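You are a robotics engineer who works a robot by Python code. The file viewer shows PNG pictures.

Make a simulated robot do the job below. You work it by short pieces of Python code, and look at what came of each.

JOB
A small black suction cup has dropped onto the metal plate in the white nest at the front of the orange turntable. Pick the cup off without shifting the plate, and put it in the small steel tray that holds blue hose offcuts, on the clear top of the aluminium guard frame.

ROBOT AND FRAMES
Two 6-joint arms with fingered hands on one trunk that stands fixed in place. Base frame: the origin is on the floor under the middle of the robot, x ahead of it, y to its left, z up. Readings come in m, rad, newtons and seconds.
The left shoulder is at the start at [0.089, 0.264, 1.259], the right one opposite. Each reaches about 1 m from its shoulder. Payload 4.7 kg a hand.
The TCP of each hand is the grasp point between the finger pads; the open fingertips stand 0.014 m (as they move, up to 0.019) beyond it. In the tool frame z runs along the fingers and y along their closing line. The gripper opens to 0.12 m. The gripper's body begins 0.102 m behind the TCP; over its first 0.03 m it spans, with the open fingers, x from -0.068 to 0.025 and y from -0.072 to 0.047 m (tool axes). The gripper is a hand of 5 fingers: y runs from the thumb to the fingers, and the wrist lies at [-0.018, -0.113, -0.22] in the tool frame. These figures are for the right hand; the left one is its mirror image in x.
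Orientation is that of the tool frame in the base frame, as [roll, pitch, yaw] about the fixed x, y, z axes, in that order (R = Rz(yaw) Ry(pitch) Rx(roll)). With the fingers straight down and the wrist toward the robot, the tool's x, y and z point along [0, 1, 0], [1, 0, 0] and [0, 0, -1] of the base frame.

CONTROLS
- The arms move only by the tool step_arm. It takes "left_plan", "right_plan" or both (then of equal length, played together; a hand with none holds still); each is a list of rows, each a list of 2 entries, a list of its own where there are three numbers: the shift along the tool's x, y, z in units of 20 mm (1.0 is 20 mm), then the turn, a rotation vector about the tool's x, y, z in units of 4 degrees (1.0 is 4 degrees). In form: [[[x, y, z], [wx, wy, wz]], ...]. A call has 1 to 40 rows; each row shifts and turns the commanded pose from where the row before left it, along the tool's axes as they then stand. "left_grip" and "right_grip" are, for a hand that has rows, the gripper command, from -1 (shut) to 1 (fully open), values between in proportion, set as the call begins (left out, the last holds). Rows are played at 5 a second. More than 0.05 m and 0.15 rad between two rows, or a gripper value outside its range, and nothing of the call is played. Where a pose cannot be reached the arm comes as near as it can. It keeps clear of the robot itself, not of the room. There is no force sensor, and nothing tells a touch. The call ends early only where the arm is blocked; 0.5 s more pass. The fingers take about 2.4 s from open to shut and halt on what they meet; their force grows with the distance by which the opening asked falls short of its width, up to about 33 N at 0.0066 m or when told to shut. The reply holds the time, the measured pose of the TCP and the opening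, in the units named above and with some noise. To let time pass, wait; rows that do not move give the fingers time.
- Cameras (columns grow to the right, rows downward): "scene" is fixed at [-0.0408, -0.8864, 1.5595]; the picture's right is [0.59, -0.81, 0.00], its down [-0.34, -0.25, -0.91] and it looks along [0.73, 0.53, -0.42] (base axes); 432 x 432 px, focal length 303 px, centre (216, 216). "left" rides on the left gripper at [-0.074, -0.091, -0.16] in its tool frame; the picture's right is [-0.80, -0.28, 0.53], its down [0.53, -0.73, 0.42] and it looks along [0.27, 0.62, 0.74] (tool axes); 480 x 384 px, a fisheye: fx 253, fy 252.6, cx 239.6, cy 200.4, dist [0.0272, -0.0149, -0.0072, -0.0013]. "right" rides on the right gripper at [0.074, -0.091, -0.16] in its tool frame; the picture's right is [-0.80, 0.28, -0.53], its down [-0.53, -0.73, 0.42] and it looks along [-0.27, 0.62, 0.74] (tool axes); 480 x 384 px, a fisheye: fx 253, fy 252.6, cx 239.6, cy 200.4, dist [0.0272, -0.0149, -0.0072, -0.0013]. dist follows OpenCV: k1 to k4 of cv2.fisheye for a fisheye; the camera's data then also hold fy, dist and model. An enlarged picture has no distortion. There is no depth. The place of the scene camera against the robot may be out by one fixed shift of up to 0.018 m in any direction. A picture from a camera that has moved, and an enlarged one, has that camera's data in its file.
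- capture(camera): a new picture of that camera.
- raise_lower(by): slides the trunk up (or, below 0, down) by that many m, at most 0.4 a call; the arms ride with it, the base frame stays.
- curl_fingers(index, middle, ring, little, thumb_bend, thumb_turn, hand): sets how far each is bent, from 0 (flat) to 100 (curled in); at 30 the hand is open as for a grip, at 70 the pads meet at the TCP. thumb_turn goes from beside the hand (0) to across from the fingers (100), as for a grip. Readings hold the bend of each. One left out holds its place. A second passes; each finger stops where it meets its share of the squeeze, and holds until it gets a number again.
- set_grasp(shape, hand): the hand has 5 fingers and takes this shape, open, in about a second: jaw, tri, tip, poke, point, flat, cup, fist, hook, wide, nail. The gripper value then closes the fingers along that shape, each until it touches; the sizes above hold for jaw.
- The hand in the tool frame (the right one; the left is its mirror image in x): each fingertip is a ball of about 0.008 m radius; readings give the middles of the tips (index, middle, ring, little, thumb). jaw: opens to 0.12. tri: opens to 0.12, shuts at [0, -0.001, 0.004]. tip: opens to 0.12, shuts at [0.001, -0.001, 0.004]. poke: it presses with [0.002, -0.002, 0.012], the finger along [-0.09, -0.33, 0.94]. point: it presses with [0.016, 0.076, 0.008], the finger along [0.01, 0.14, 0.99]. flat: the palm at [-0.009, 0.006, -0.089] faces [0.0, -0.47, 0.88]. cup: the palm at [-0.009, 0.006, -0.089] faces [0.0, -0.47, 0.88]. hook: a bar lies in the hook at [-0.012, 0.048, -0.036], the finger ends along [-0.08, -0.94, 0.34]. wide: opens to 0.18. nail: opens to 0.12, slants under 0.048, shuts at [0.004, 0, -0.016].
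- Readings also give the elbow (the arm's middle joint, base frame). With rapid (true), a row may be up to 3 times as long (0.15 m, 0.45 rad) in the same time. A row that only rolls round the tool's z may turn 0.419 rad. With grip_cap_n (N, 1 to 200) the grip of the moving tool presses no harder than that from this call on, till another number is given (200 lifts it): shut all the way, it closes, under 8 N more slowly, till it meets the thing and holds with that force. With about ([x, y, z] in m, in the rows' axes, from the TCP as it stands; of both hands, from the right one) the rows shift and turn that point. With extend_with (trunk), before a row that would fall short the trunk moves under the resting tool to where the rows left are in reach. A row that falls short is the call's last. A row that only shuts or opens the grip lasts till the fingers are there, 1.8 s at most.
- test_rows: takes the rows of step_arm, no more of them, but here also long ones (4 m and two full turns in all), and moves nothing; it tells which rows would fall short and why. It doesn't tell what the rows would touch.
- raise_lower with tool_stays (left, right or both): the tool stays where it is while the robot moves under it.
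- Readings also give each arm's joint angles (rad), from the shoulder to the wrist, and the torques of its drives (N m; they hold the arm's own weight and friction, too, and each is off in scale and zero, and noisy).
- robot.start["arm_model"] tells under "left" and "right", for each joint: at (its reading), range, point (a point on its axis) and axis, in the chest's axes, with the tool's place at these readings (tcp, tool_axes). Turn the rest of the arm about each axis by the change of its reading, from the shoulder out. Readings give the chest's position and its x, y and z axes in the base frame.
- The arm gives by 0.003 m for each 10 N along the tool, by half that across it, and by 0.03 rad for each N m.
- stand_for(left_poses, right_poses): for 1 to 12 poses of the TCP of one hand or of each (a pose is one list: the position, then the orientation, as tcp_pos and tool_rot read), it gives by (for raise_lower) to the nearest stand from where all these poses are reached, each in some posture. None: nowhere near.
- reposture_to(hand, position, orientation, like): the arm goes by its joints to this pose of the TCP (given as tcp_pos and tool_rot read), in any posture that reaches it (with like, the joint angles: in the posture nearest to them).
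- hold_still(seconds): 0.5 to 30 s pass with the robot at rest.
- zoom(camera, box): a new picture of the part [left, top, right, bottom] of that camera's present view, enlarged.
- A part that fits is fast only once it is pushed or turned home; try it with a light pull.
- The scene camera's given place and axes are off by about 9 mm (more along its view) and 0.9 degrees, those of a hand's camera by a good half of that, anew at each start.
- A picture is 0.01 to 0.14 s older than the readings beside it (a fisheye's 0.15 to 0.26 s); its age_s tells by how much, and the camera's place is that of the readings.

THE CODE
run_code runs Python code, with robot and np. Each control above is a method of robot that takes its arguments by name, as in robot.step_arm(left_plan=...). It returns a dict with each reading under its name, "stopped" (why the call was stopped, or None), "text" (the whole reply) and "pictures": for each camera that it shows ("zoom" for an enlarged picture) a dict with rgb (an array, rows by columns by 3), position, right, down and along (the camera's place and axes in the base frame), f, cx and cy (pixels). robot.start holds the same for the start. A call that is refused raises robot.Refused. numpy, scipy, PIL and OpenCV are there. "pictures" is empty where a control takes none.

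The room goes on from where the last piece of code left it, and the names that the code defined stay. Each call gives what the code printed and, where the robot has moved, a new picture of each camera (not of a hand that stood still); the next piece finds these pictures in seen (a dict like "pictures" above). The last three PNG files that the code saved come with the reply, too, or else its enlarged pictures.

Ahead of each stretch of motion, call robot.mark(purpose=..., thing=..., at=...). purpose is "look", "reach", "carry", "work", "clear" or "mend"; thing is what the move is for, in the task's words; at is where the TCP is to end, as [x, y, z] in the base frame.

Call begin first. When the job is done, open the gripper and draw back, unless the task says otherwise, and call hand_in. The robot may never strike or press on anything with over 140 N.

Request:
begin()

```text
The code runs in /workdir/runs/start0.
clock: 0.0
left_tcp_pos: [0.6881, 0.4955, 1.2432]
left_tool_rot: [-3.14, 0.001, 1.572]
left_width: 0.1193
left_shape: jaw
left_bend: [30.0, 30.0, 30.0, 30.0, 30.0, 97.0]
left_fingertips: [[-0.0077, 0.0678, 0.0037], [0.0129, 0.0681, 0.0052], [0.0328, 0.069, 0.0007], [0.0508, 0.0674, -0.0226], [0.0004, -0.0691, 0.0031]]
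left_joint angles: [1.019, 1.018, 0.0, 1.581, 0.974, -1.915, 0.279]
left_joint torques: [23.06, 22.19, -1.38, 2.38, -0.09, 1.46, 0.74]
left_elbow: [0.3814, 0.5759, 1.2053]
right_tcp_pos: [0.554, -0.4532, 1.2817]
right_tool_rot: [-3.138, 0.001, 1.57]
right_width: 0.1197
right_shape: jaw
right_bend: [30.0, 30.0, 30.0, 30.0, 30.0, 97.0]
right_fingertips: [[0.0064, 0.0679, 0.0034], [-0.0129, 0.0681, 0.0052], [-0.0335, 0.0688, 0.0001], [-0.0511, 0.0672, -0.0219], [-0.0002, -0.0686, 0.0031]]
right_joint angles: [0.953, 1.278, 0.0, 1.983, 1.365, -1.958, 0.672]
right_joint torques: [13.34, 13.89, 0.49, 1.26, -0.42, 0.62, 0.02]
right_elbow: [0.3002, -0.6359, 1.2542]
trunk travel left (down, up): [-0.725, 0.215]
chest position: [0.0054, -0.0005, 1.248]
chest axes: [[1.0, 0.0002, -0.0042], [-0.0002, 1.0, 0.0001], [0.0042, -0.0001, 1.0]]
at 0 s; pictures: scene, right, left
```

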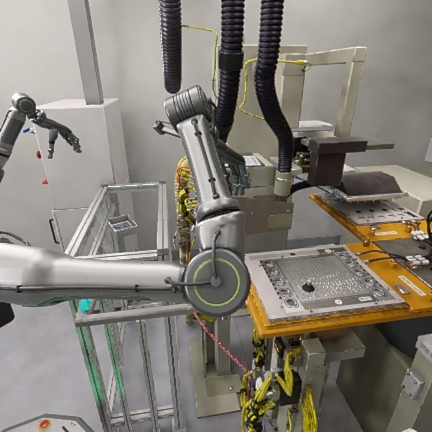

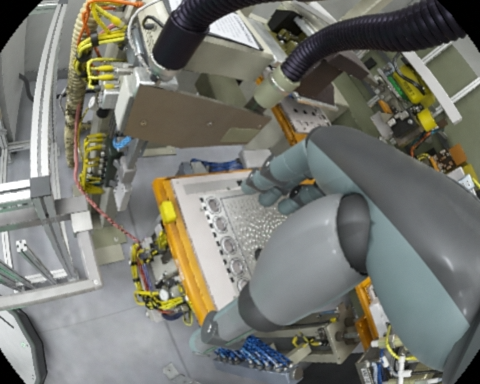

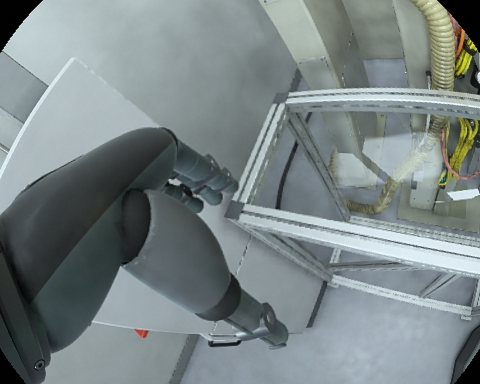

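```python
from PIL import Image
import cv2
print(robot.start.keys())
for k,v in robot.start['pictures'].items():
    print(k,{a:b for a,b in v.items() if a!='rgb'})
z1=robot.zoom(camera='scene',box=[272,250,344,322])
z2=robot.zoom(camera='scene',box=[86,188,158,260])
z3=robot.zoom(camera='scene',box=[232,150,432,350])
for i,z in enumerate([z1,z2,z3]):
    p=z['pictures']['zoom']; print({a:b for a,b in p.items() if a!='rgb'},p['rgb'].shape)
    Image.fromarray(p['rgb']).resize((864,864),Image.BICUBIC).save(f'z{i}.png')
print(robot.start['arm_model'])
```

```text
dict_keys(['stopped', 'text', 'clock', 'left_tcp_pos', 'left_tool_rot', 'left_width', 'left_shape', 'left_bend', 'left_fingertips', 'left_joint angles', 'left_joint torques', 'left_elbow', 'right_tcp_pos', 'right_tool_rot', 'right_width', 'right_shape', 'right_bend', 'right_fingertips', 'right_joint angles', 'right_joint torques', 'right_elbow', 'trunk travel left (down, up)', 'chest position', 'chest axes', 'pictures', 'arm_model'])
scene {'position': array([-0.0408, -0.8864,  1.5595]), 'right': array([ 0.5874, -0.8093,  0.    ]), 'down': array([-0.343 , -0.2489, -0.9058]), 'along': array([ 0.7331,  0.532 , -0.4238]), 'f': 302.6, 'cx': 216.0, 'cy': 216.0, 'age_s': 0.118}
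right {'position': array([ 0.4655, -0.3797,  1.4403]), 'right': array([ 0.2798, -0.8037,  0.5252]), 'down': array([-0.7337, -0.5318, -0.423 ]), 'along': array([ 0.6192, -0.267 , -0.7385]), 'f': 253.0, 'cx': 239.6, 'cy': 200.4, 'fy': 252.6, 'dist': array([ 0.0272, -0.0149, -0.0072, -0.0013]), 'model': 'fisheye', 'age_s': 0.229}
left {'position': array([0.5985, 0.4211, 1.4036]), 'right': array([-0.2797, -0.8037, -0.5252]), 'down': array([-0.7342,  0.5316, -0.4224]), 'along': array([ 0.6187,  0.2674, -0.7387]), 'f': 253.0, 'cx': 239.6, 'cy': 200.4, 'fy': 252.6, 'dist': array([ 0.0272, -0.0149, -0.0072, -0.0013]), 'model': 'fisheye', 'age_s': 0.219}
{'position': array([-0.0408, -0.8864,  1.5595]), 'right': array([ 0.5874, -0.8093,  0.    ]), 'down': array([-0.343 , -0.2489, -0.9058]), 'along': array([ 0.7331,  0.532 , -0.4238]), 'f': 1815.4, 'cx': -336.0, 'cy': -204.0, 'age_s': 0.118} (432, 432, 3)
{'position': array([-0.0408, -0.8864,  1.5595]), 'right': array([ 0.5874, -0.8093,  0.    ]), 'down': array([-0.343 , -0.2489, -0.9058]), 'along': array([ 0.7331,  0.532 , -0.4238]), 'f': 1815.4, 'cx': 780.0, 'cy': 168.0, 'age_s': 0.118} (432, 432, 3)
{'position': array([-0.0408, -0.8864,  1.5595]), 'right': array([ 0.5874, -0.8093,  0.    ]), 'down': array([-0.343 , -0.2489, -0.9058]), 'along': array([ 0.7331,  0.532 , -0.4238]), 'f': 653.6, 'cx': -34.6, 'cy': 142.6, 'age_s': 0.118} (432, 432, 3)
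{'left': {'at': [1.01875, 1.01805, 0.0, 1.58197, 0.97354, -1.91498, 0.2796], 'range': [[-1.15192, 2.96706], [-0.40143, 2.56563], [0.0, 0.0], [0.03491, 2.51327], [-2.86234, 2.86234], [-2.00713, 2.00713], [-3.00197, 3.00197]], 'point': [[0.0647, 0.1914, 0.0006], [0.0837, 0.2638, 0.0108], [0.1659, 0.3592, -0.0123], [0.3747, 0.5738, -0.0397], [0.4492, 0.5707, 0.04], [0.5631, 0.5131, 0.2213], [0.5965, 0.5131, 0.1776]], 'axis': [[0.0013, -0.9554, -0.2954], [0.521, -0.2516, 0.8157], [0.0, 0.0, 0.0], [0.5625, -0.6176, -0.5497], [-0.5137, 0.2599, -0.8176], [-0.2193, -0.9611, -0.1677], [-0.6075, 0.0, 0.7944]], 'slides': [False, False, False, False, False, False, False], 'tcp': [0.6781, 0.4953, 0.0018], 'tool_axes': [[0.0001, 1.0, 0.0001], [1.0, -0.0001, 0.0071], [0.0071, 0.0001, -1.0]]}, 'right': {'at': [0.95295, 1.27828, 0.0, 1.98287, 1.36397, -1.95913, 0.67213], 'range': [[-1.15192, 2.96706], [-0.40143, 2.56563], [0.0, 0.0], [0.03491, 2.51327], [-2.86234, 2.86234], [-2.00713, 2.00713], [-3.00197, 3.00197]], 'point': [[0.0647, -0.1912, 0.0006], [0.0829, -0.264, 0.0097], [0.1412, -0.3777, 0.0018], [0.296, -0.6353, 0.0085], [0.353, -0.5984, 0.0941], [0.4296, -0.4706, 0.2583], [0.463, -0.4706, 0.2146]], 'axis': [[-0.0013, -0.9553, 0.2956], [-0.5759, -0.241, -0.7812], [0.0, 0.0, 0.0], [-0.6788, -0.3915, 0.6212], [0.3453, 0.5764, 0.7406], [0.4949, -0.7824, 0.3782], [0.6073, 0.0001, -0.7944]], 'slides': [False, False, False, False, False, False, False], 'tcp': [0.5445, -0.4527, 0.0388], 'tool_axes': [[-0.0003, 1.0, 0.0], [1.0, 0.0003, 0.0069], [0.0069, 0.0, -1.0]]}}
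at 0 s; pictures: z0.png, z1.png, z2.png
```

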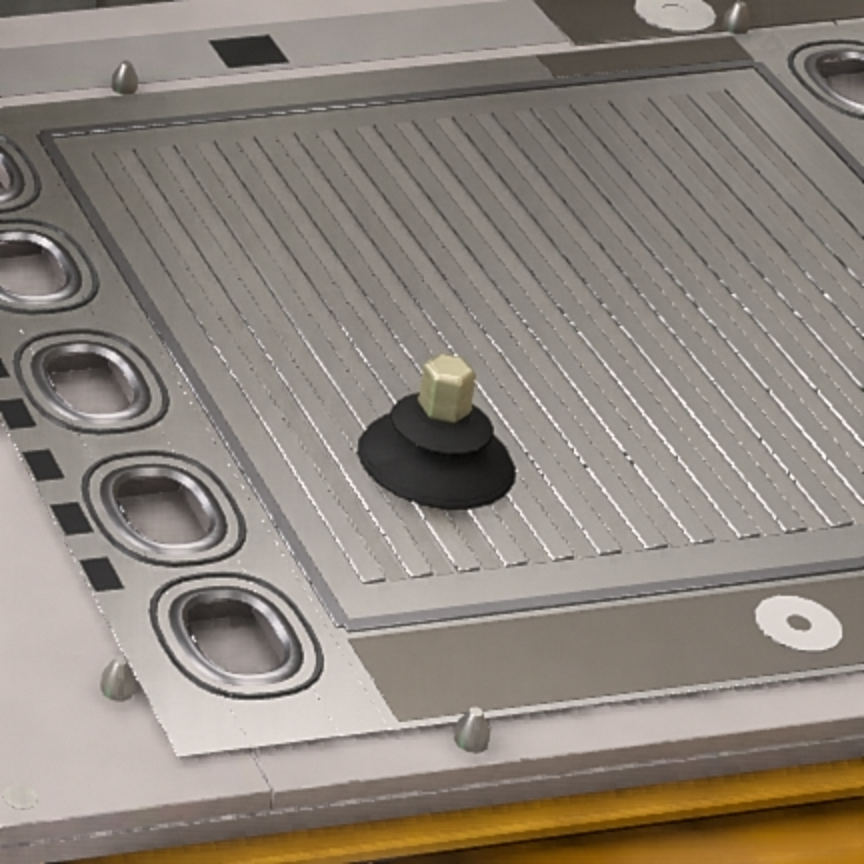

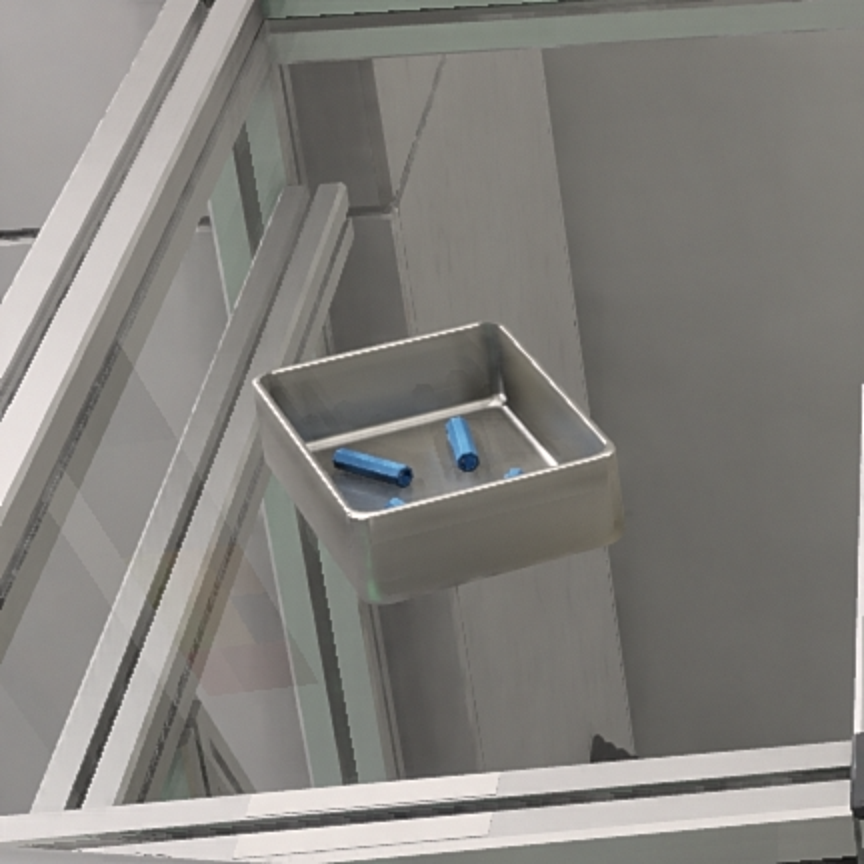

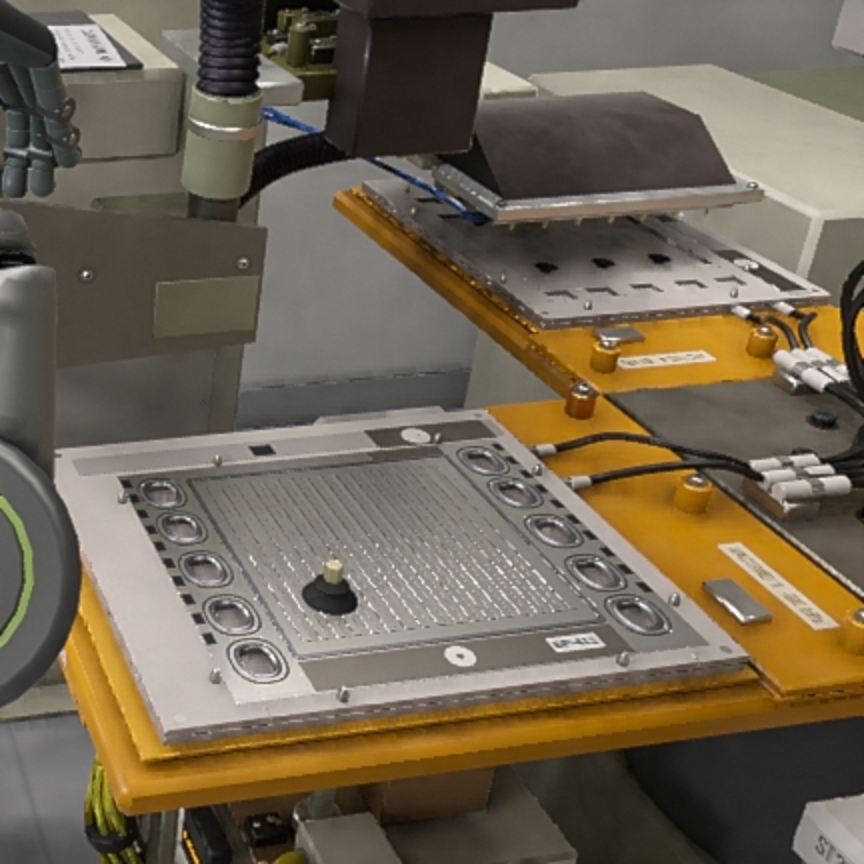

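```python
S0=robot.start['pictures']
ZS=[z['pictures']['zoom'] for z in (z1,z2,z3)]
def zoom(cam,box,name,size=864):
    p=robot.zoom(camera=cam,box=box)['pictures']['zoom']
    h,w=p['rgb'].shape[:2]
    s=size/w
    Image.fromarray(p['rgb']).resize((int(w*s),int(h*s)),Image.BICUBIC).save(name)
    p=dict(p); p['s']=s
    print(name,{a:b for a,b in p.items() if a!='rgb'},p['rgb'].shape)
    return p
R0=zoom('right',[170,170,300,300],'a.png')
L0=zoom('left',[330,100,480,250],'b.png')
R1=zoom('right',[0,120,160,320],'c.png')
```

```text
a.png {'position': array([ 0.4655, -0.3797,  1.4403]), 'right': array([ 0.2798, -0.8037,  0.5252]), 'down': array([-0.7337, -0.5318, -0.423 ]), 'along': array([ 0.6192, -0.267 , -0.7385]), 'f': 868.9, 'cx': 257.6, 'cy': 108.9, 'age_s': 0.229, 's': 1.8} (480, 480, 3)
b.png {'position': array([0.5985, 0.4211, 1.4036]), 'right': array([-0.2797, -0.8037, -0.5252]), 'down': array([-0.7342,  0.5316, -0.4224]), 'along': array([ 0.6187,  0.2674, -0.7387]), 'f': 415.4, 'cx': -155.2, 'cy': 311.9, 'age_s': 0.219, 's': 1.8} (480, 480, 3)
c.png {'position': array([ 0.4655, -0.3797,  1.4403]), 'right': array([ 0.2798, -0.8037,  0.5252]), 'down': array([-0.7337, -0.5318, -0.423 ]), 'along': array([ 0.6192, -0.267 , -0.7385]), 'f': 372.9, 'cx': 597.4, 'cy': 182.8, 'age_s': 0.229, 's': 1.8} (480, 480, 3)
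at 0 s; pictures: a.png, b.png, c.png
```

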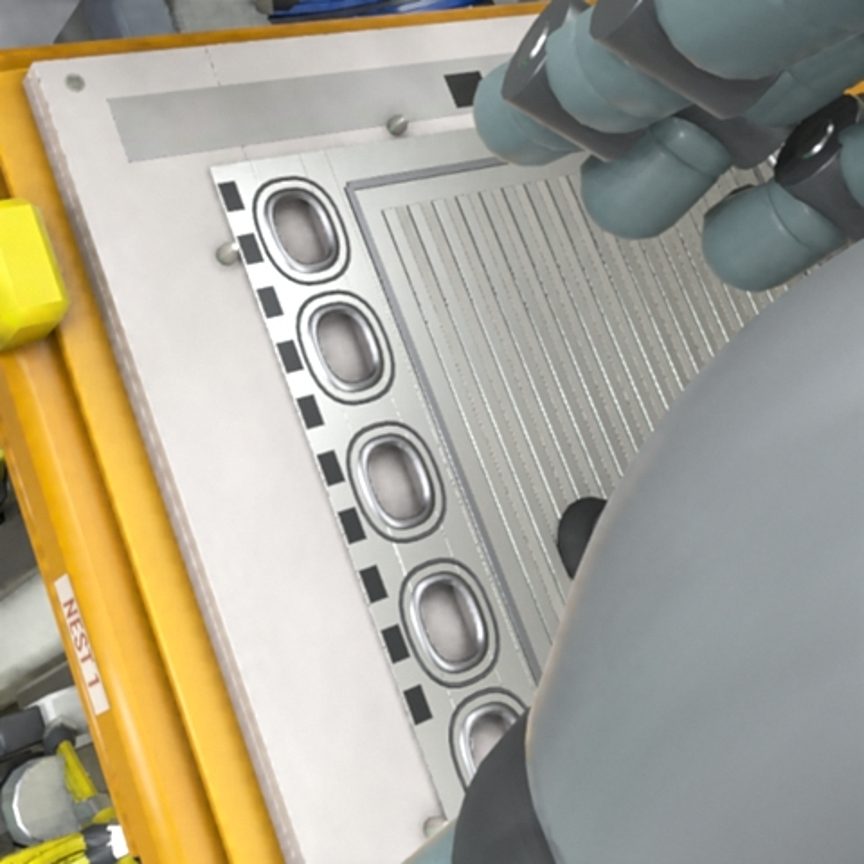

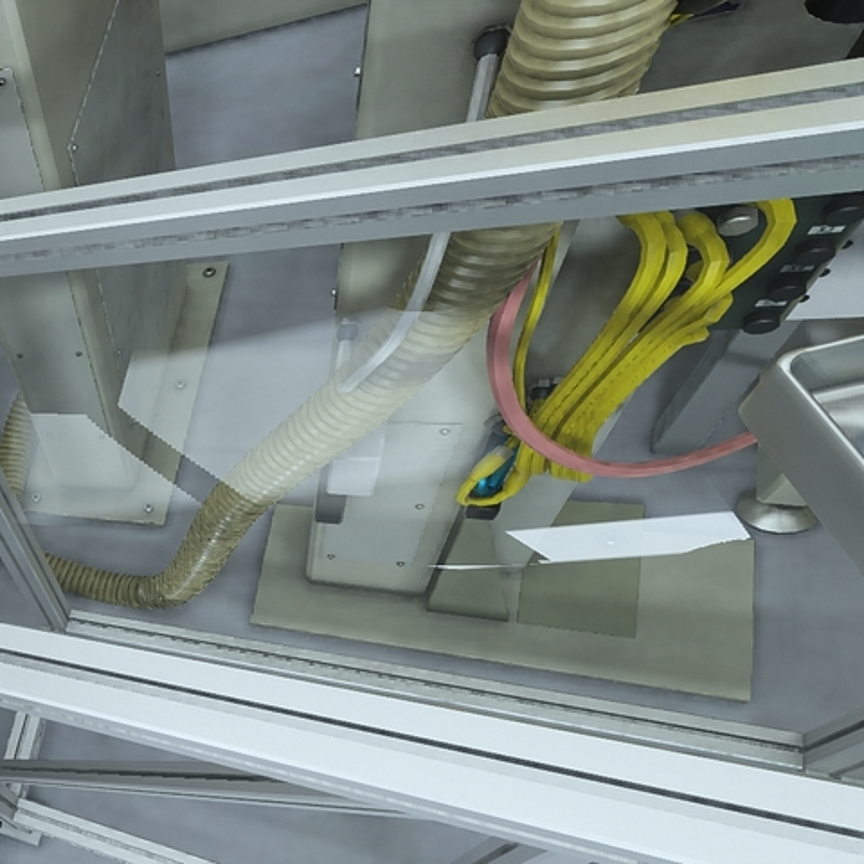

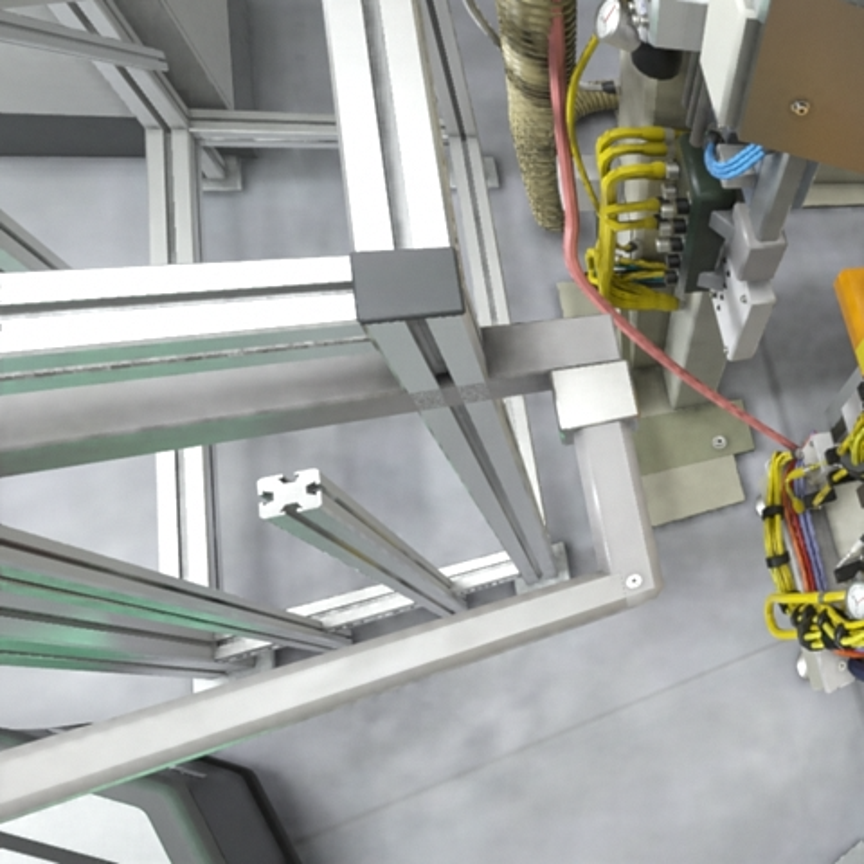

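```python
for p in ZS: p['s']=2.0
def ray(p,u,v):
    s=p.get('s',1.0)
    u=(u+0.5)/s-0.5 if False else u/s; v=v/s
    x=(u-p['cx'])/p['f']; y=(v-p['cy'])/p.get('fy',p['f'])
    if p.get('model')=='fisheye':
        td=np.hypot(x,y); t=td; k=p['dist']
        for _ in range(20): t=td/(1+k[0]*t**2+k[1]*t**4+k[2]*t**6+k[3]*t**8)
        d=np.array([x/td*np.sin(t),y/td*np.sin(t),np.cos(t)])
    else: d=np.array([x,y,1.])
    D=d[0]*np.array(p['right'])+d[1]*np.array(p['down'])+d[2]*np.array(p['along'])
    return np.array(p['position']),D/np.linalg.norm(D)
def tri(*rays):
    A=np.zeros((3,3));b=np.zeros(3)
    for o,d in rays:
        M=np.eye(3)-np.outer(d,d);A+=M;b+=M@o
    X=np.linalg.solve(A,b)
    return X,[float(np.round(np.linalg.norm(np.cross(X-o,d)),4)) for o,d in rays]
def onz(r,z):
    o,d=r; return o+d*(z-o[2])/d[2]
def proj(p,X):
    v=np.array(X)-p['position']; c=np.array([v@p['right'],v@p['down'],v@p['along']])
    if p.get('model')=='fisheye':
        r=np.hypot(c[0],c[1]); t=np.arctan2(r,c[2]);k=p['dist']
        td=t*(1+k[0]*t**2+k[1]*t**4+k[2]*t**6+k[3]*t**8); x,y=c[0]/r*td,c[1]/r*td
    else: x,y=c[0]/c[2],c[1]/c[2]
    s=p.get('s',1.0)
    return np.array([(x*p['f']+p['cx'])*s,(y*p.get('fy',p['f'])+p['cy'])*s])
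np.set_printoptions(precision=4,suppress=True)
for a,b in [((163,493),(301,231)),((182,527),(346,347)),((204,569),(396,481)),((229,614),(448,622)),((218,461),(397,125)),((122,495),(227,254)),((215,675),(433,828))]:
    print(tri(ray(ZS[2],*a),ray(R0,*b)))
G0=zoom('scene',[60,160,220,320],'a.png')
L1=zoom('left',[200,70,360,230],'b.png')
G1=zoom('scene',[130,0,330,200],'c.png')
```

```text
(array([ 0.8261, -0.5019,  0.9329]), [0.002, 0.002])
(array([ 0.7891, -0.5376,  0.9345]), [0.0021, 0.0021])
(array([ 0.7484, -0.5763,  0.9353]), [0.0023, 0.0023])
(array([ 0.7078, -0.6148,  0.9369]), [0.002, 0.002])
(array([ 0.8979, -0.5197,  0.9353]), [0.0032, 0.0032])
(array([ 0.7956, -0.4784,  0.9377]), [0.0013, 0.0013])
(array([ 0.6386, -0.6341,  0.9381]), [0.0001, 0.0001])
a.png {'position': array([-0.0408, -0.8864,  1.5595]), 'right': array([ 0.5874, -0.8093,  0.    ]), 'down': array([-0.343 , -0.2489, -0.9058]), 'along': array([ 0.7331,  0.532 , -0.4238]), 'f': 816.9, 'cx': 421.2, 'cy': 151.2, 'age_s': 0.118, 's': 2.0} (432, 432, 3)
b.png {'position': array([0.5985, 0.4211, 1.4036]), 'right': array([-0.2797, -0.8037, -0.5252]), 'down': array([-0.7342,  0.5316, -0.4224]), 'along': array([ 0.6187,  0.2674, -0.7387]), 'f': 647.9, 'cx': 112.1, 'cy': 397.7, 'age_s': 0.219, 's': 1.8} (480, 480, 3)
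c.png {'position': array([-0.0408, -0.8864,  1.5595]), 'right': array([ 0.5874, -0.8093,  0.    ]), 'down': array([-0.343 , -0.2489, -0.9058]), 'along': array([ 0.7331,  0.532 , -0.4238]), 'f': 653.6, 'cx': 185.8, 'cy': 466.6, 'age_s': 0.118, 's': 2.0} (432, 432, 3)
at 0 s; pictures: a.png, b.png, c.png
```

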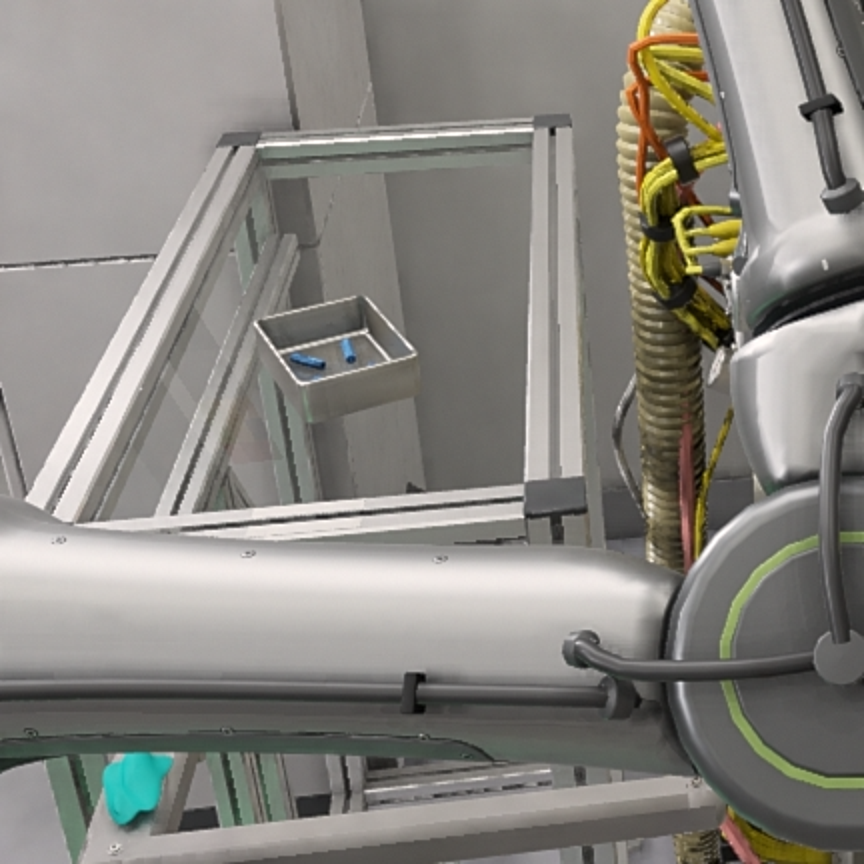

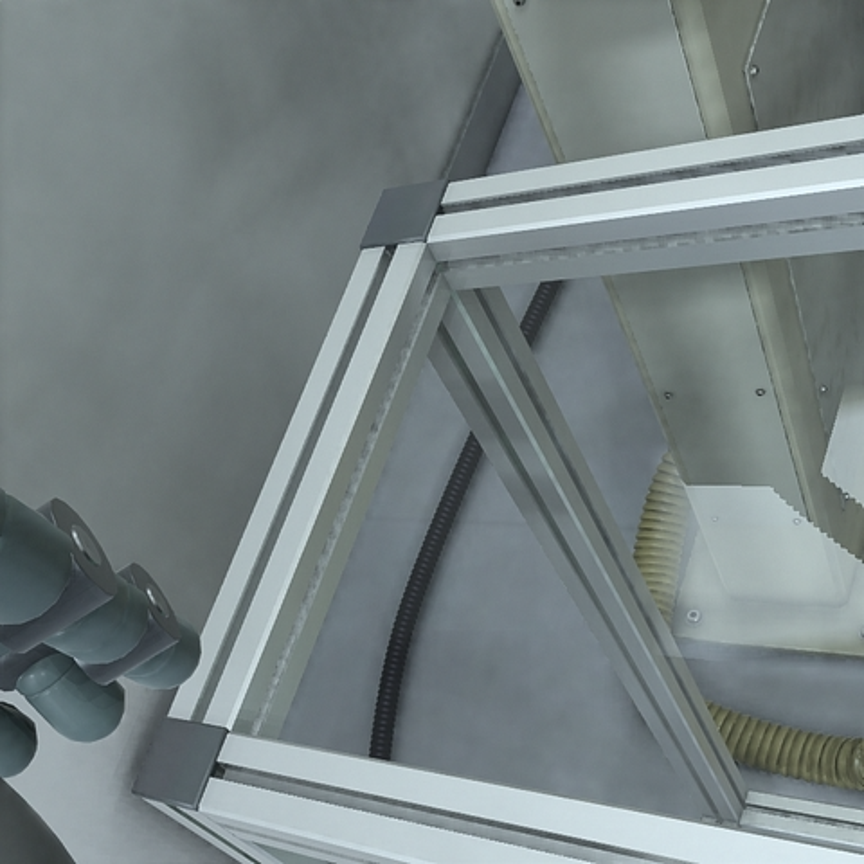

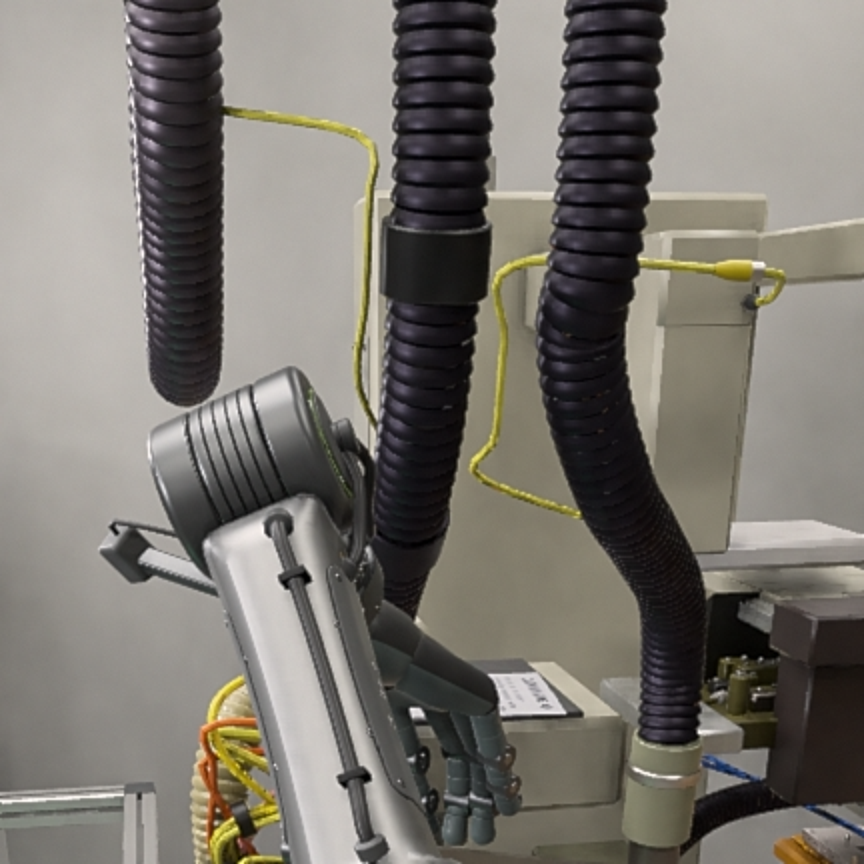

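```python
print('cap far left',tri(ray(G0,239,138),ray(L1,180,762)))
print('cap far right',tri(ray(G0,552,120),ray(L1,403,213)))
print('cap near right',tri(ray(G0,555,492),ray(R1,405,282)))
print('tray rim corner',tri(ray(ZS[1],490,322),ray(L0,783,356)))
for z in (1.0,1.03,1.05,1.08):
    print(z,[onz(ray(ZS[1],*q),z) for q in [(254,380),(490,322),(616,451),(356,520)]])
for z in (0.935,0.94,0.945):
    print('cup base',onz(ray(ZS[0],437,461),z), 'left/right',onz(ray(ZS[0],358,452),z),onz(ray(ZS[0],516,470),z))
print('hose collar',tri(ray(S0['scene'],283,184),ray(S0['right'],271,89)))
print('hose 2 end',tri(ray(S0['scene'],221,138),ray(S0['right'],175,45)))
Image.fromarray(S0['right']['rgb']).resize((1200,960),Image.BICUBIC).save('a.png')
Image.fromarray(S0['scene']['rgb']).resize((1080,1080),Image.BICUBIC).save('b.png')
```

```text
cap far left (array([0.9186, 0.5909, 0.9888]), [0.009, 0.009])
cap far right (array([1.1465, 0.3599, 0.9939]), [0.0081, 0.0081])
cap near right (array([ 0.617 , -0.1627,  0.9684]), [0.0028, 0.0028])
tray rim corner (array([0.7112, 0.1327, 1.0075]), [0.0101, 0.0101])
1.0 [array([0.6254, 0.1689, 1.    ]), array([0.7064, 0.1405, 1.    ]), array([0.6634, 0.0218, 1.    ]), array([0.5797, 0.052 , 1.    ])]
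1.03 [array([0.5896, 0.1124, 1.03  ]), array([0.6663, 0.0855, 1.03  ]), array([ 0.6256, -0.0269,  1.03  ]), array([0.5464, 0.0016, 1.03  ])]
1.05 [array([0.5658, 0.0746, 1.05  ]), array([0.6396, 0.0488, 1.05  ]), array([ 0.6005, -0.0593,  1.05  ]), array([ 0.5243, -0.0319,  1.05  ])]
1.08 [array([0.5301, 0.018 , 1.08  ]), array([ 0.5996, -0.0063,  1.08  ]), array([ 0.5627, -0.108 ,  1.08  ]), array([ 0.491 , -0.0822,  1.08  ])]
cup base [ 0.7688 -0.6668  0.935 ] left/right [ 0.7599 -0.6482  0.935 ] [ 0.7775 -0.6853  0.935 ]
cup base [ 0.7623 -0.6686  0.94  ] left/right [ 0.7535 -0.6501  0.94  ] [ 0.771  -0.6869  0.94  ]
cup base [ 0.7558 -0.6703  0.945 ] left/right [ 0.7471 -0.652   0.945 ] [ 0.7644 -0.6885  0.945 ]
hose collar (array([ 1.0084, -0.4456,  1.1815]), [0.0044, 0.0044])
hose 2 end (array([ 0.6792, -0.3408,  1.3619]), [0.0436, 0.0436])
at 0 s; pictures: a.png, b.png
```

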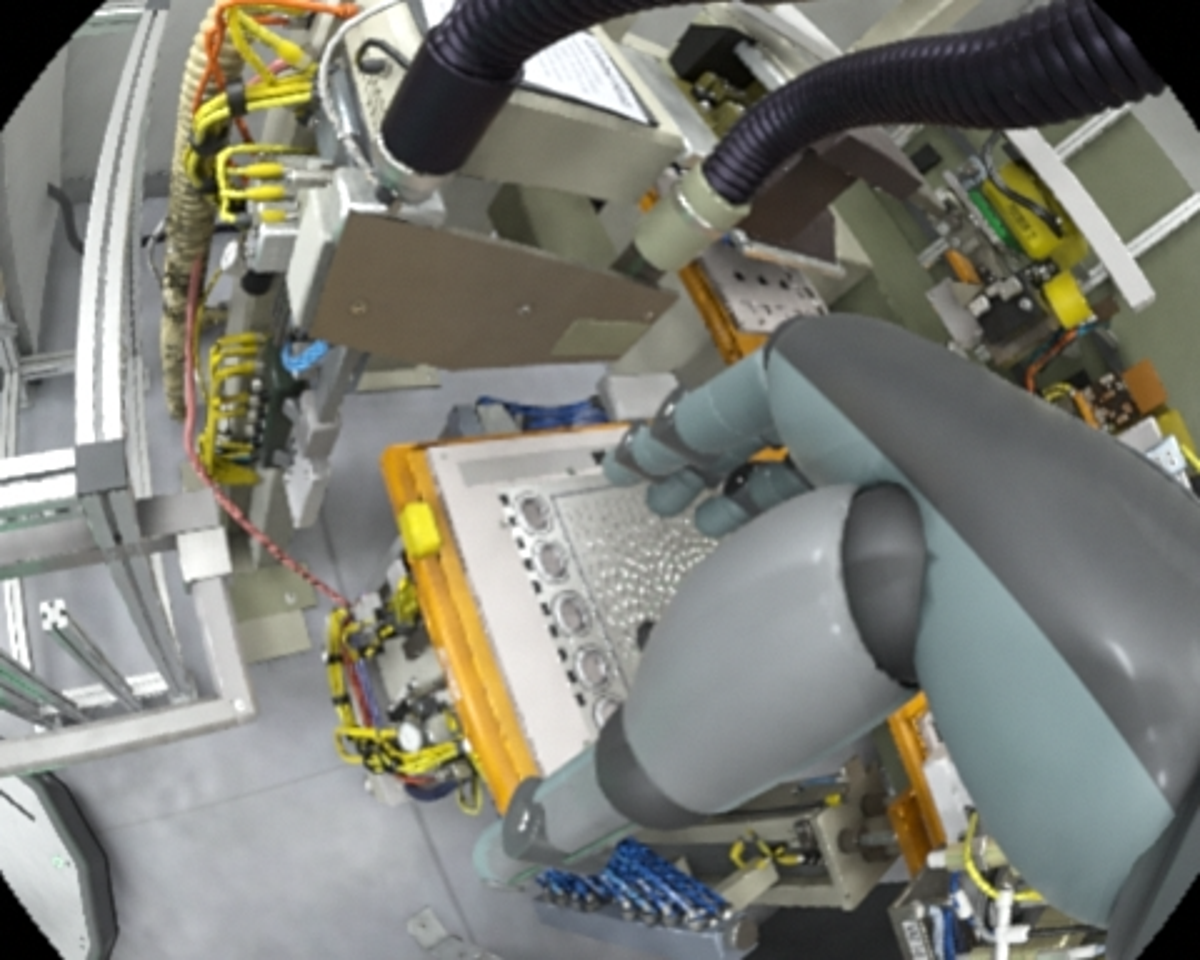

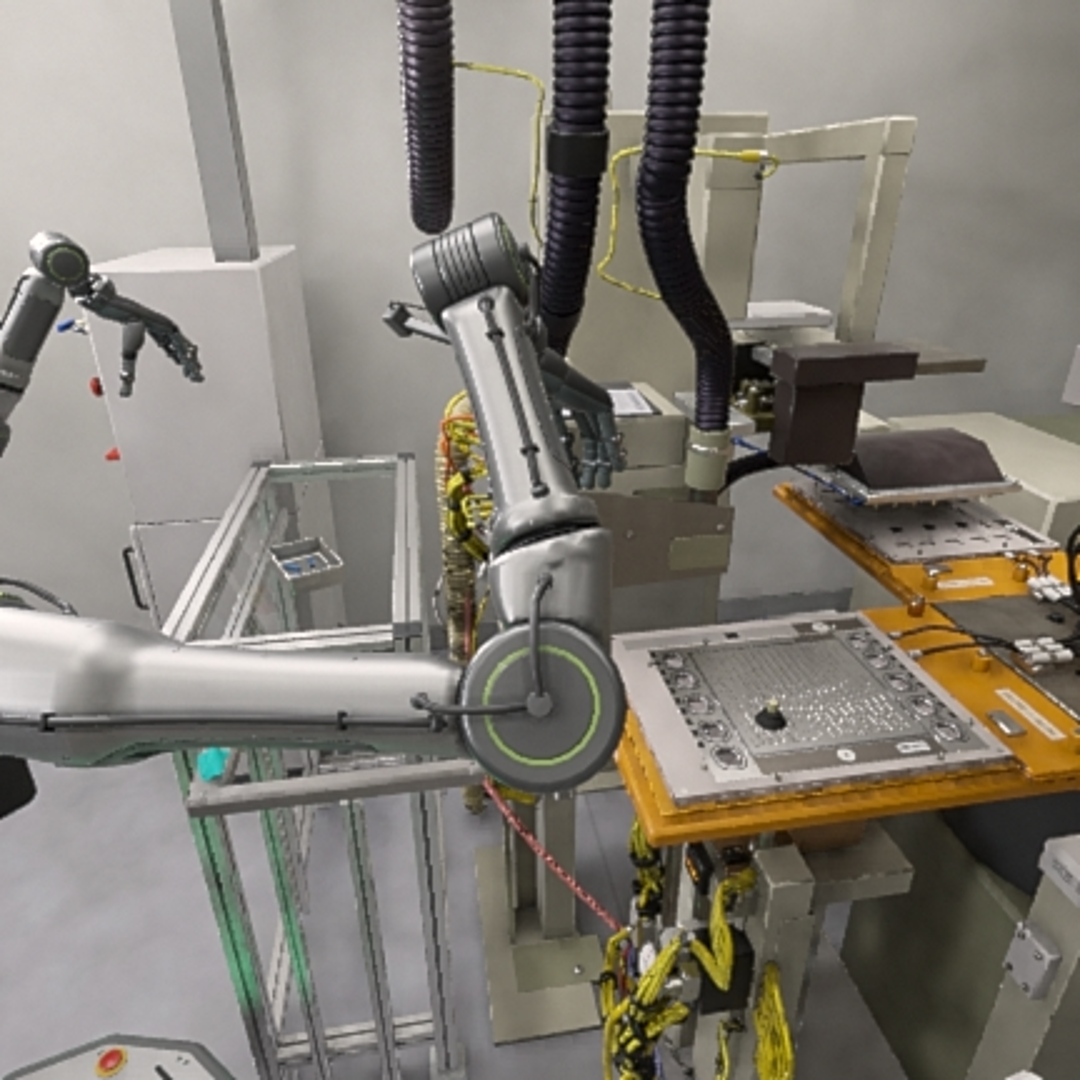

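```python
sc=dict(S0['scene']);sc['s']=2.5
rc=dict(S0['right']);rc['s']=2.5
def dens(P,n=60):
    P=np.array(P,float);t=np.linspace(0,len(P)-1,n*len(P))
    return np.c_[np.interp(t,range(len(P)),P[:,0]),np.interp(t,range(len(P)),P[:,1])]
def match(A,B):
    B=dens(B,20)
    for b in B[::20]:
        best=min((tri(ray(sc,*a),ray(rc,*b)) for a in dens(A,20)),key=lambda r:r[1][0])
        print(b,best)
match([(711,430),(712,350),(690,280),(665,200),(672,120),(680,30),(682,0)],[(730,175),(780,120),(860,90),(980,80),(1100,50)])
print()
match([(535,420),(555,330),(567,250),(578,160),(582,60)],[(420,150),(470,60),(520,15),(600,-10)])
print('bracket screws',tri(ray(sc,721,527),ray(rc,650,315)),tri(ray(sc,630,534),ray(rc,524,309)))
for q in [(350,215),(310,335),(300,520),(260,240),(250,470),(190,300)]:
    print(q,[onz(ray(rc,*q),z) for z in (1.15,1.05,0.95)])
print('stud top',[ (h,proj(ZS[0],[0.7688,-0.6668,0.935+h])) for h in (0,0.01,0.015,0.02,0.025,0.03,0.035)])
from scipy.spatial.transform import Rotation as Rot
def Rpsi(psi): return Rot.from_euler('xyz',[np.pi,0,np.pi/2+np.radians(psi)])
def pose(p,psi): return list(map(float,p))+[float(np.pi),0.0,float(np.pi/2+np.radians(psi))]
for pc,pt in [(-30,30),(-15,15),(0,0),(-45,45)]:
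    r=robot.stand_for(right_poses=[pose([0.769,-0.667,0.96],pc),pose([0.769,-0.667,1.06],pc),pose([0.65,0.1,1.0],pt),pose([0.65,0.1,1.1],pt)])
    print(pc,pt,r['text'])
H=zoom('scene',[297,270,321,294],'a.png')
```

```text
[730. 175.] (array([ 0.9905, -0.4497,  1.2615]), [0.0001, 0.0001])
[770.404  130.5556] (array([ 0.9833, -0.4478,  1.3176]), [0.001, 0.001])
[829.2929 101.5152] (array([ 0.9389, -0.4575,  1.3731]), [0.0007, 0.0007])
[910.9091  85.7576] (array([ 0.8631, -0.4712,  1.4282]), [0.0008, 0.0008])
[1007.8788   73.0303] (array([ 0.7995, -0.4834,  1.4744]), [0.0009, 0.0009])

[420. 150.] (array([ 0.7549, -0.2909,  1.2655]), [0.011, 0.011])
[457.9747  81.6456] (array([ 0.8054, -0.2686,  1.2747]), [0.0011, 0.0011])
[495.9494  36.6456] (array([ 0.8099, -0.2746,  1.3103]), [0.0003, 0.0003])
[542.2785   8.038 ] (array([ 0.795 , -0.2929,  1.3444]), [0.0006, 0.0006])
bracket screws (array([ 0.9978, -0.4847,  1.0842]), [0.0064, 0.0064]) (array([ 0.9003, -0.3785,  1.0776]), [0.0047, 0.0047])
(350, 215) [array([ 0.7998, -0.2405,  1.15  ]), array([ 0.9149, -0.1925,  1.05  ]), array([ 1.0301, -0.1446,  0.95  ])]
(310, 335) [array([ 0.6934, -0.2844,  1.15  ]), array([ 0.7719, -0.2516,  1.05  ]), array([ 0.8504, -0.2188,  0.95  ])]
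(300, 520) [array([ 0.5946, -0.3443,  1.15  ]), array([ 0.639, -0.332,  1.05 ]), array([ 0.6835, -0.3198,  0.95  ])]
(260, 240) [array([ 0.7341, -0.2129,  1.15  ]), array([ 0.8266, -0.1554,  1.05  ]), array([ 0.9191, -0.098 ,  0.95  ])]
(250, 470) [array([ 0.6022, -0.3088,  1.15  ]), array([ 0.6493, -0.2844,  1.05  ]), array([ 0.6964, -0.26  ,  0.95  ])]
(190, 300) [array([ 0.6666, -0.2141,  1.15  ]), array([ 0.7359, -0.1571,  1.05  ]), array([ 0.8052, -0.1   ,  0.95  ])]
stud top [(0, array([437.1044, 460.8558])), (0.01, array([441.9463, 430.7708])), (0.015, array([444.3831, 415.6296])), (0.02, array([446.8307, 400.422 ])), (0.025, array([449.289 , 385.1476])), (0.03, array([451.7581, 369.8059])), (0.035, array([454.2381, 354.3965]))]
-30 30 by: None
-15 15 by: None
0 0 by: None
-45 45 by: None
a.png {'position': array([-0.0408, -0.8864,  1.5595]), 'right': array([ 0.5874, -0.8093,  0.    ]), 'down': array([-0.343 , -0.2489, -0.9058]), 'along': array([ 0.7331,  0.532 , -0.4238]), 'f': 4841.2, 'cx': -1272.0, 'cy': -840.0, 'age_s': 0.118, 's': 2.0} (432, 432, 3)
at 0 s; pictures: scene, a.png
```

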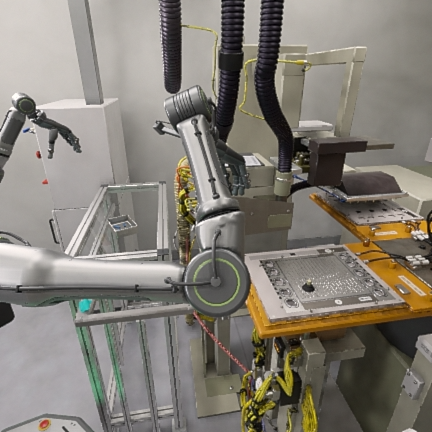

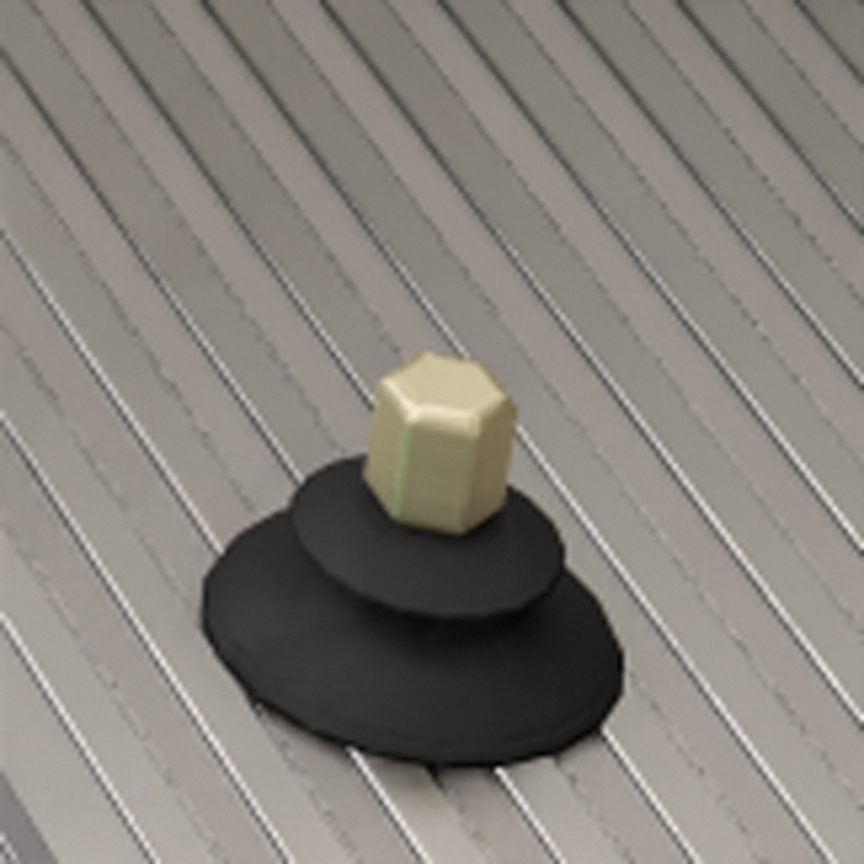

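```python
print([onz(ray(H,*q),0.965) for q in [(378,385),(428,352),(485,365),(518,405),(475,424),(410,417)]])
for name,p in [('cup',[0.769,-0.667,0.96]),('cup+',[0.769,-0.667,1.06]),('tray',[0.65,0.1,1.0]),('tray+',[0.65,0.1,1.1])]:
    print(name,[(psi,robot.stand_for(right_poses=[pose(p,psi)])['text']) for psi in (-60,-30,0,30,60,90)])
am=robot.start['arm_model']['right']
ch0=np.array(robot.start['chest position']);CA=np.array(robot.start['chest axes']).T
def fk(q,dz=0):
    R=np.eye(3);t=np.zeros(3);pts=[]
    for i in range(7):
        p=np.array(am['point'][i]);a=np.array(am['axis'][i])
        pts.append(R@p+t)
        if i==2: continue
        Ri=Rot.from_rotvec(a/np.linalg.norm(a)*(q[i]-am['at'][i])).as_matrix()
        t=t+R@(p-Ri@p);R=R@Ri
    P=R@np.array(am['tcp'])+t;Rt=R@np.array(am['tool_axes']).T
    o=ch0+[0,0,dz]
    return CA@P+o,CA@Rt,[CA@x+o for x in pts]
from scipy.optimize import least_squares
idx=[0,1,3,4,5,6]
lo=np.array(am['range'])[idx,0];hi=np.array(am['range'])[idx,1]
def ik(P,R,q0,dz=0):
    def f(x):
        q=np.zeros(7);q[idx]=x;p,r,_=fk(q,dz)
        return np.r_[p-P,0.3*Rot.from_matrix(r@R.T).as_rotvec()]
    s=least_squares(f,np.clip(np.array(q0)[idx],lo+1e-4,hi-1e-4),bounds=(lo,hi))
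    q=np.zeros(7);q[idx]=s.x
    return q,np.linalg.norm(s.fun)
q0=np.array(robot.start['right_joint angles'])
print(fk(q0)[:2])
for name,p in [('cup',[0.769,-0.667,0.96]),('cup+',[0.769,-0.667,1.06]),('tray',[0.65,0.1,1.0]),('tray+',[0.65,0.1,1.1])]:
    for psi in (-60,-30,0,30,60,90):
        q,e=ik(np.array(p),Rpsi(psi).as_matrix(),q0);print(name,psi,q,round(e,4),fk(q)[2][3])
```

```text
[array([ 0.7659, -0.6603,  0.965 ]), array([ 0.774 , -0.6624,  0.965 ]), array([ 0.7753, -0.6677,  0.965 ]), array([ 0.7709, -0.6727,  0.965 ]), array([ 0.7655, -0.6703,  0.965 ]), array([ 0.7628, -0.6647,  0.965 ])]
cup [(-60, 'by: 0.0'), (-30, 'by: 0.0'), (0, 'by: 0.0'), (30, 'by: None'), (60, 'by: None'), (90, 'by: None')]
cup+ [(-60, 'by: 0.0'), (-30, 'by: 0.0'), (0, 'by: 0.0'), (30, 'by: None'), (60, 'by: None'), (90, 'by: None')]
tray [(-60, 'by: None'), (-30, 'by: None'), (0, 'by: None'), (30, 'by: None'), (60, 'by: -0.1'), (90, 'by: 0.0')]
tray+ [(-60, 'by: None'), (-30, 'by: None'), (0, 'by: None'), (30, 'by: None'), (60, 'by: 0.0'), (90, 'by: 0.0')]
(array([ 0.5502, -0.4526,  1.2845]), array([[-0.0021,  1.    ,  0.003 ],
       [ 1.    ,  0.0021,  0.001 ],
       [ 0.001 ,  0.003 , -1.    ]]))
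cup -60 [ 0.8238  0.7594  0.      1.0253  0.1398 -1.5187  0.8267] 0.0 [ 0.3894 -0.5157  1.0854]
cup -30 [ 0.7491  0.8534  0.      1.0634  0.5064 -1.3241  0.3412] 0.0 [ 0.3565 -0.5518  1.0873]
cup 0 [ 0.7924  0.9099  0.      0.871   0.9103 -1.2348 -0.3243] 0.0 [ 0.3581 -0.5646  1.1142]
cup 30 [ 1.1277  0.9027  0.      0.1704  1.1022 -1.2991 -1.2465] 0.0045 [ 0.422  -0.5305  1.2159]
cup 60 [ 1.1381  0.9032  0.      0.1704  1.124  -1.5203 -1.6825] 0.05 [ 0.4233 -0.5295  1.2195]
cup 90 [ 1.171   0.8781  0.      0.1704  1.0011 -1.7327 -2.1082] 0.0892 [ 0.4327 -0.5183  1.2258]
cup+ -60 [ 0.943   0.8207  0.      1.0568  0.1631 -1.6658  0.769 ] 0.0 [ 0.4071 -0.5238  1.1371]
cup+ -30 [ 0.8694  0.9204  0.      1.0931  0.5363 -1.4818  0.3274] 0.0 [ 0.3736 -0.5608  1.1387]
cup+ 0 [ 0.9086  0.9752  0.      0.906   0.9059 -1.3887 -0.2805] 0.0 [ 0.3706 -0.5726  1.164 ]
cup+ 30 [ 1.2689  0.9556  0.      0.1703  1.0154 -1.4198 -1.177 ] 0.0011 [ 0.4243 -0.5317  1.2736]
cup+ 60 [ 1.272   0.954   0.      0.1702  1.0611 -1.6321 -1.6141] 0.0469 [ 0.4249 -0.531   1.2744]
cup+ 90 [ 1.2984  0.9255  0.      0.1703  0.958  -1.8454 -2.0494] 0.087 [ 0.4338 -0.5194  1.2786]
tray -60 [ 1.3925 -0.4014  0.      0.6176 -0.5128 -2.0071  1.5416] 0.0683 [ 0.4187 -0.0062  1.1596]
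tray -30 [ 1.078  -0.4014  0.      1.2908 -0.5716 -1.9945  0.7936] 0.0687 [ 0.3924 -0.0377  1.058 ]
tray 0 [ 0.9353 -0.4014  0.      1.5388 -0.3677 -1.8724  0.2889] 0.0505 [ 0.3697 -0.0508  1.0156]
tray 30 [ 0.8534 -0.4014  0.      1.647  -0.1224 -1.8274 -0.1405] 0.0125 [ 0.354  -0.0579  0.9927]
tray 60 [ 0.8953 -0.2932  0.      1.5713  0.2795 -1.8623 -0.4607] 0.0 [ 0.384  -0.0947  0.9985]
tray 90 [ 1.0032 -0.1919  0.      1.3475  0.6445 -1.9121 -0.8197] 0.0 [ 0.4236 -0.1232  1.0314]
tray+ -60 [ 1.7896 -0.3789  0.      0.2096 -0.2902 -2.0071  1.6472] 0.072 [0.4092 0.0276 1.2941]
tray+ -30 [ 1.2066 -0.4014  0.      1.2998 -0.5992 -2.0071  0.7694] 0.0602 [ 0.4072 -0.0251  1.0986]
tray+ 0 [ 1.1002 -0.4014  0.      1.5722 -0.3973 -2.0071  0.3097] 0.0267 [ 0.3953 -0.0356  1.0649]
tray+ 30 [ 1.0499 -0.3585  0.      1.6734 -0.0751 -2.0043 -0.0363] 0.0 [ 0.3984 -0.0556  1.0481]
tray+ 60 [ 1.0897 -0.2184  0.      1.5737  0.4109 -1.9855 -0.2974] 0.0 [ 0.4336 -0.1038  1.0608]
tray+ 90 [ 1.1732 -0.1302  0.      1.3494  0.78   -1.9896 -0.6621] 0.0 [ 0.461  -0.1286  1.0938]
at 0 s; pictures: scene
```

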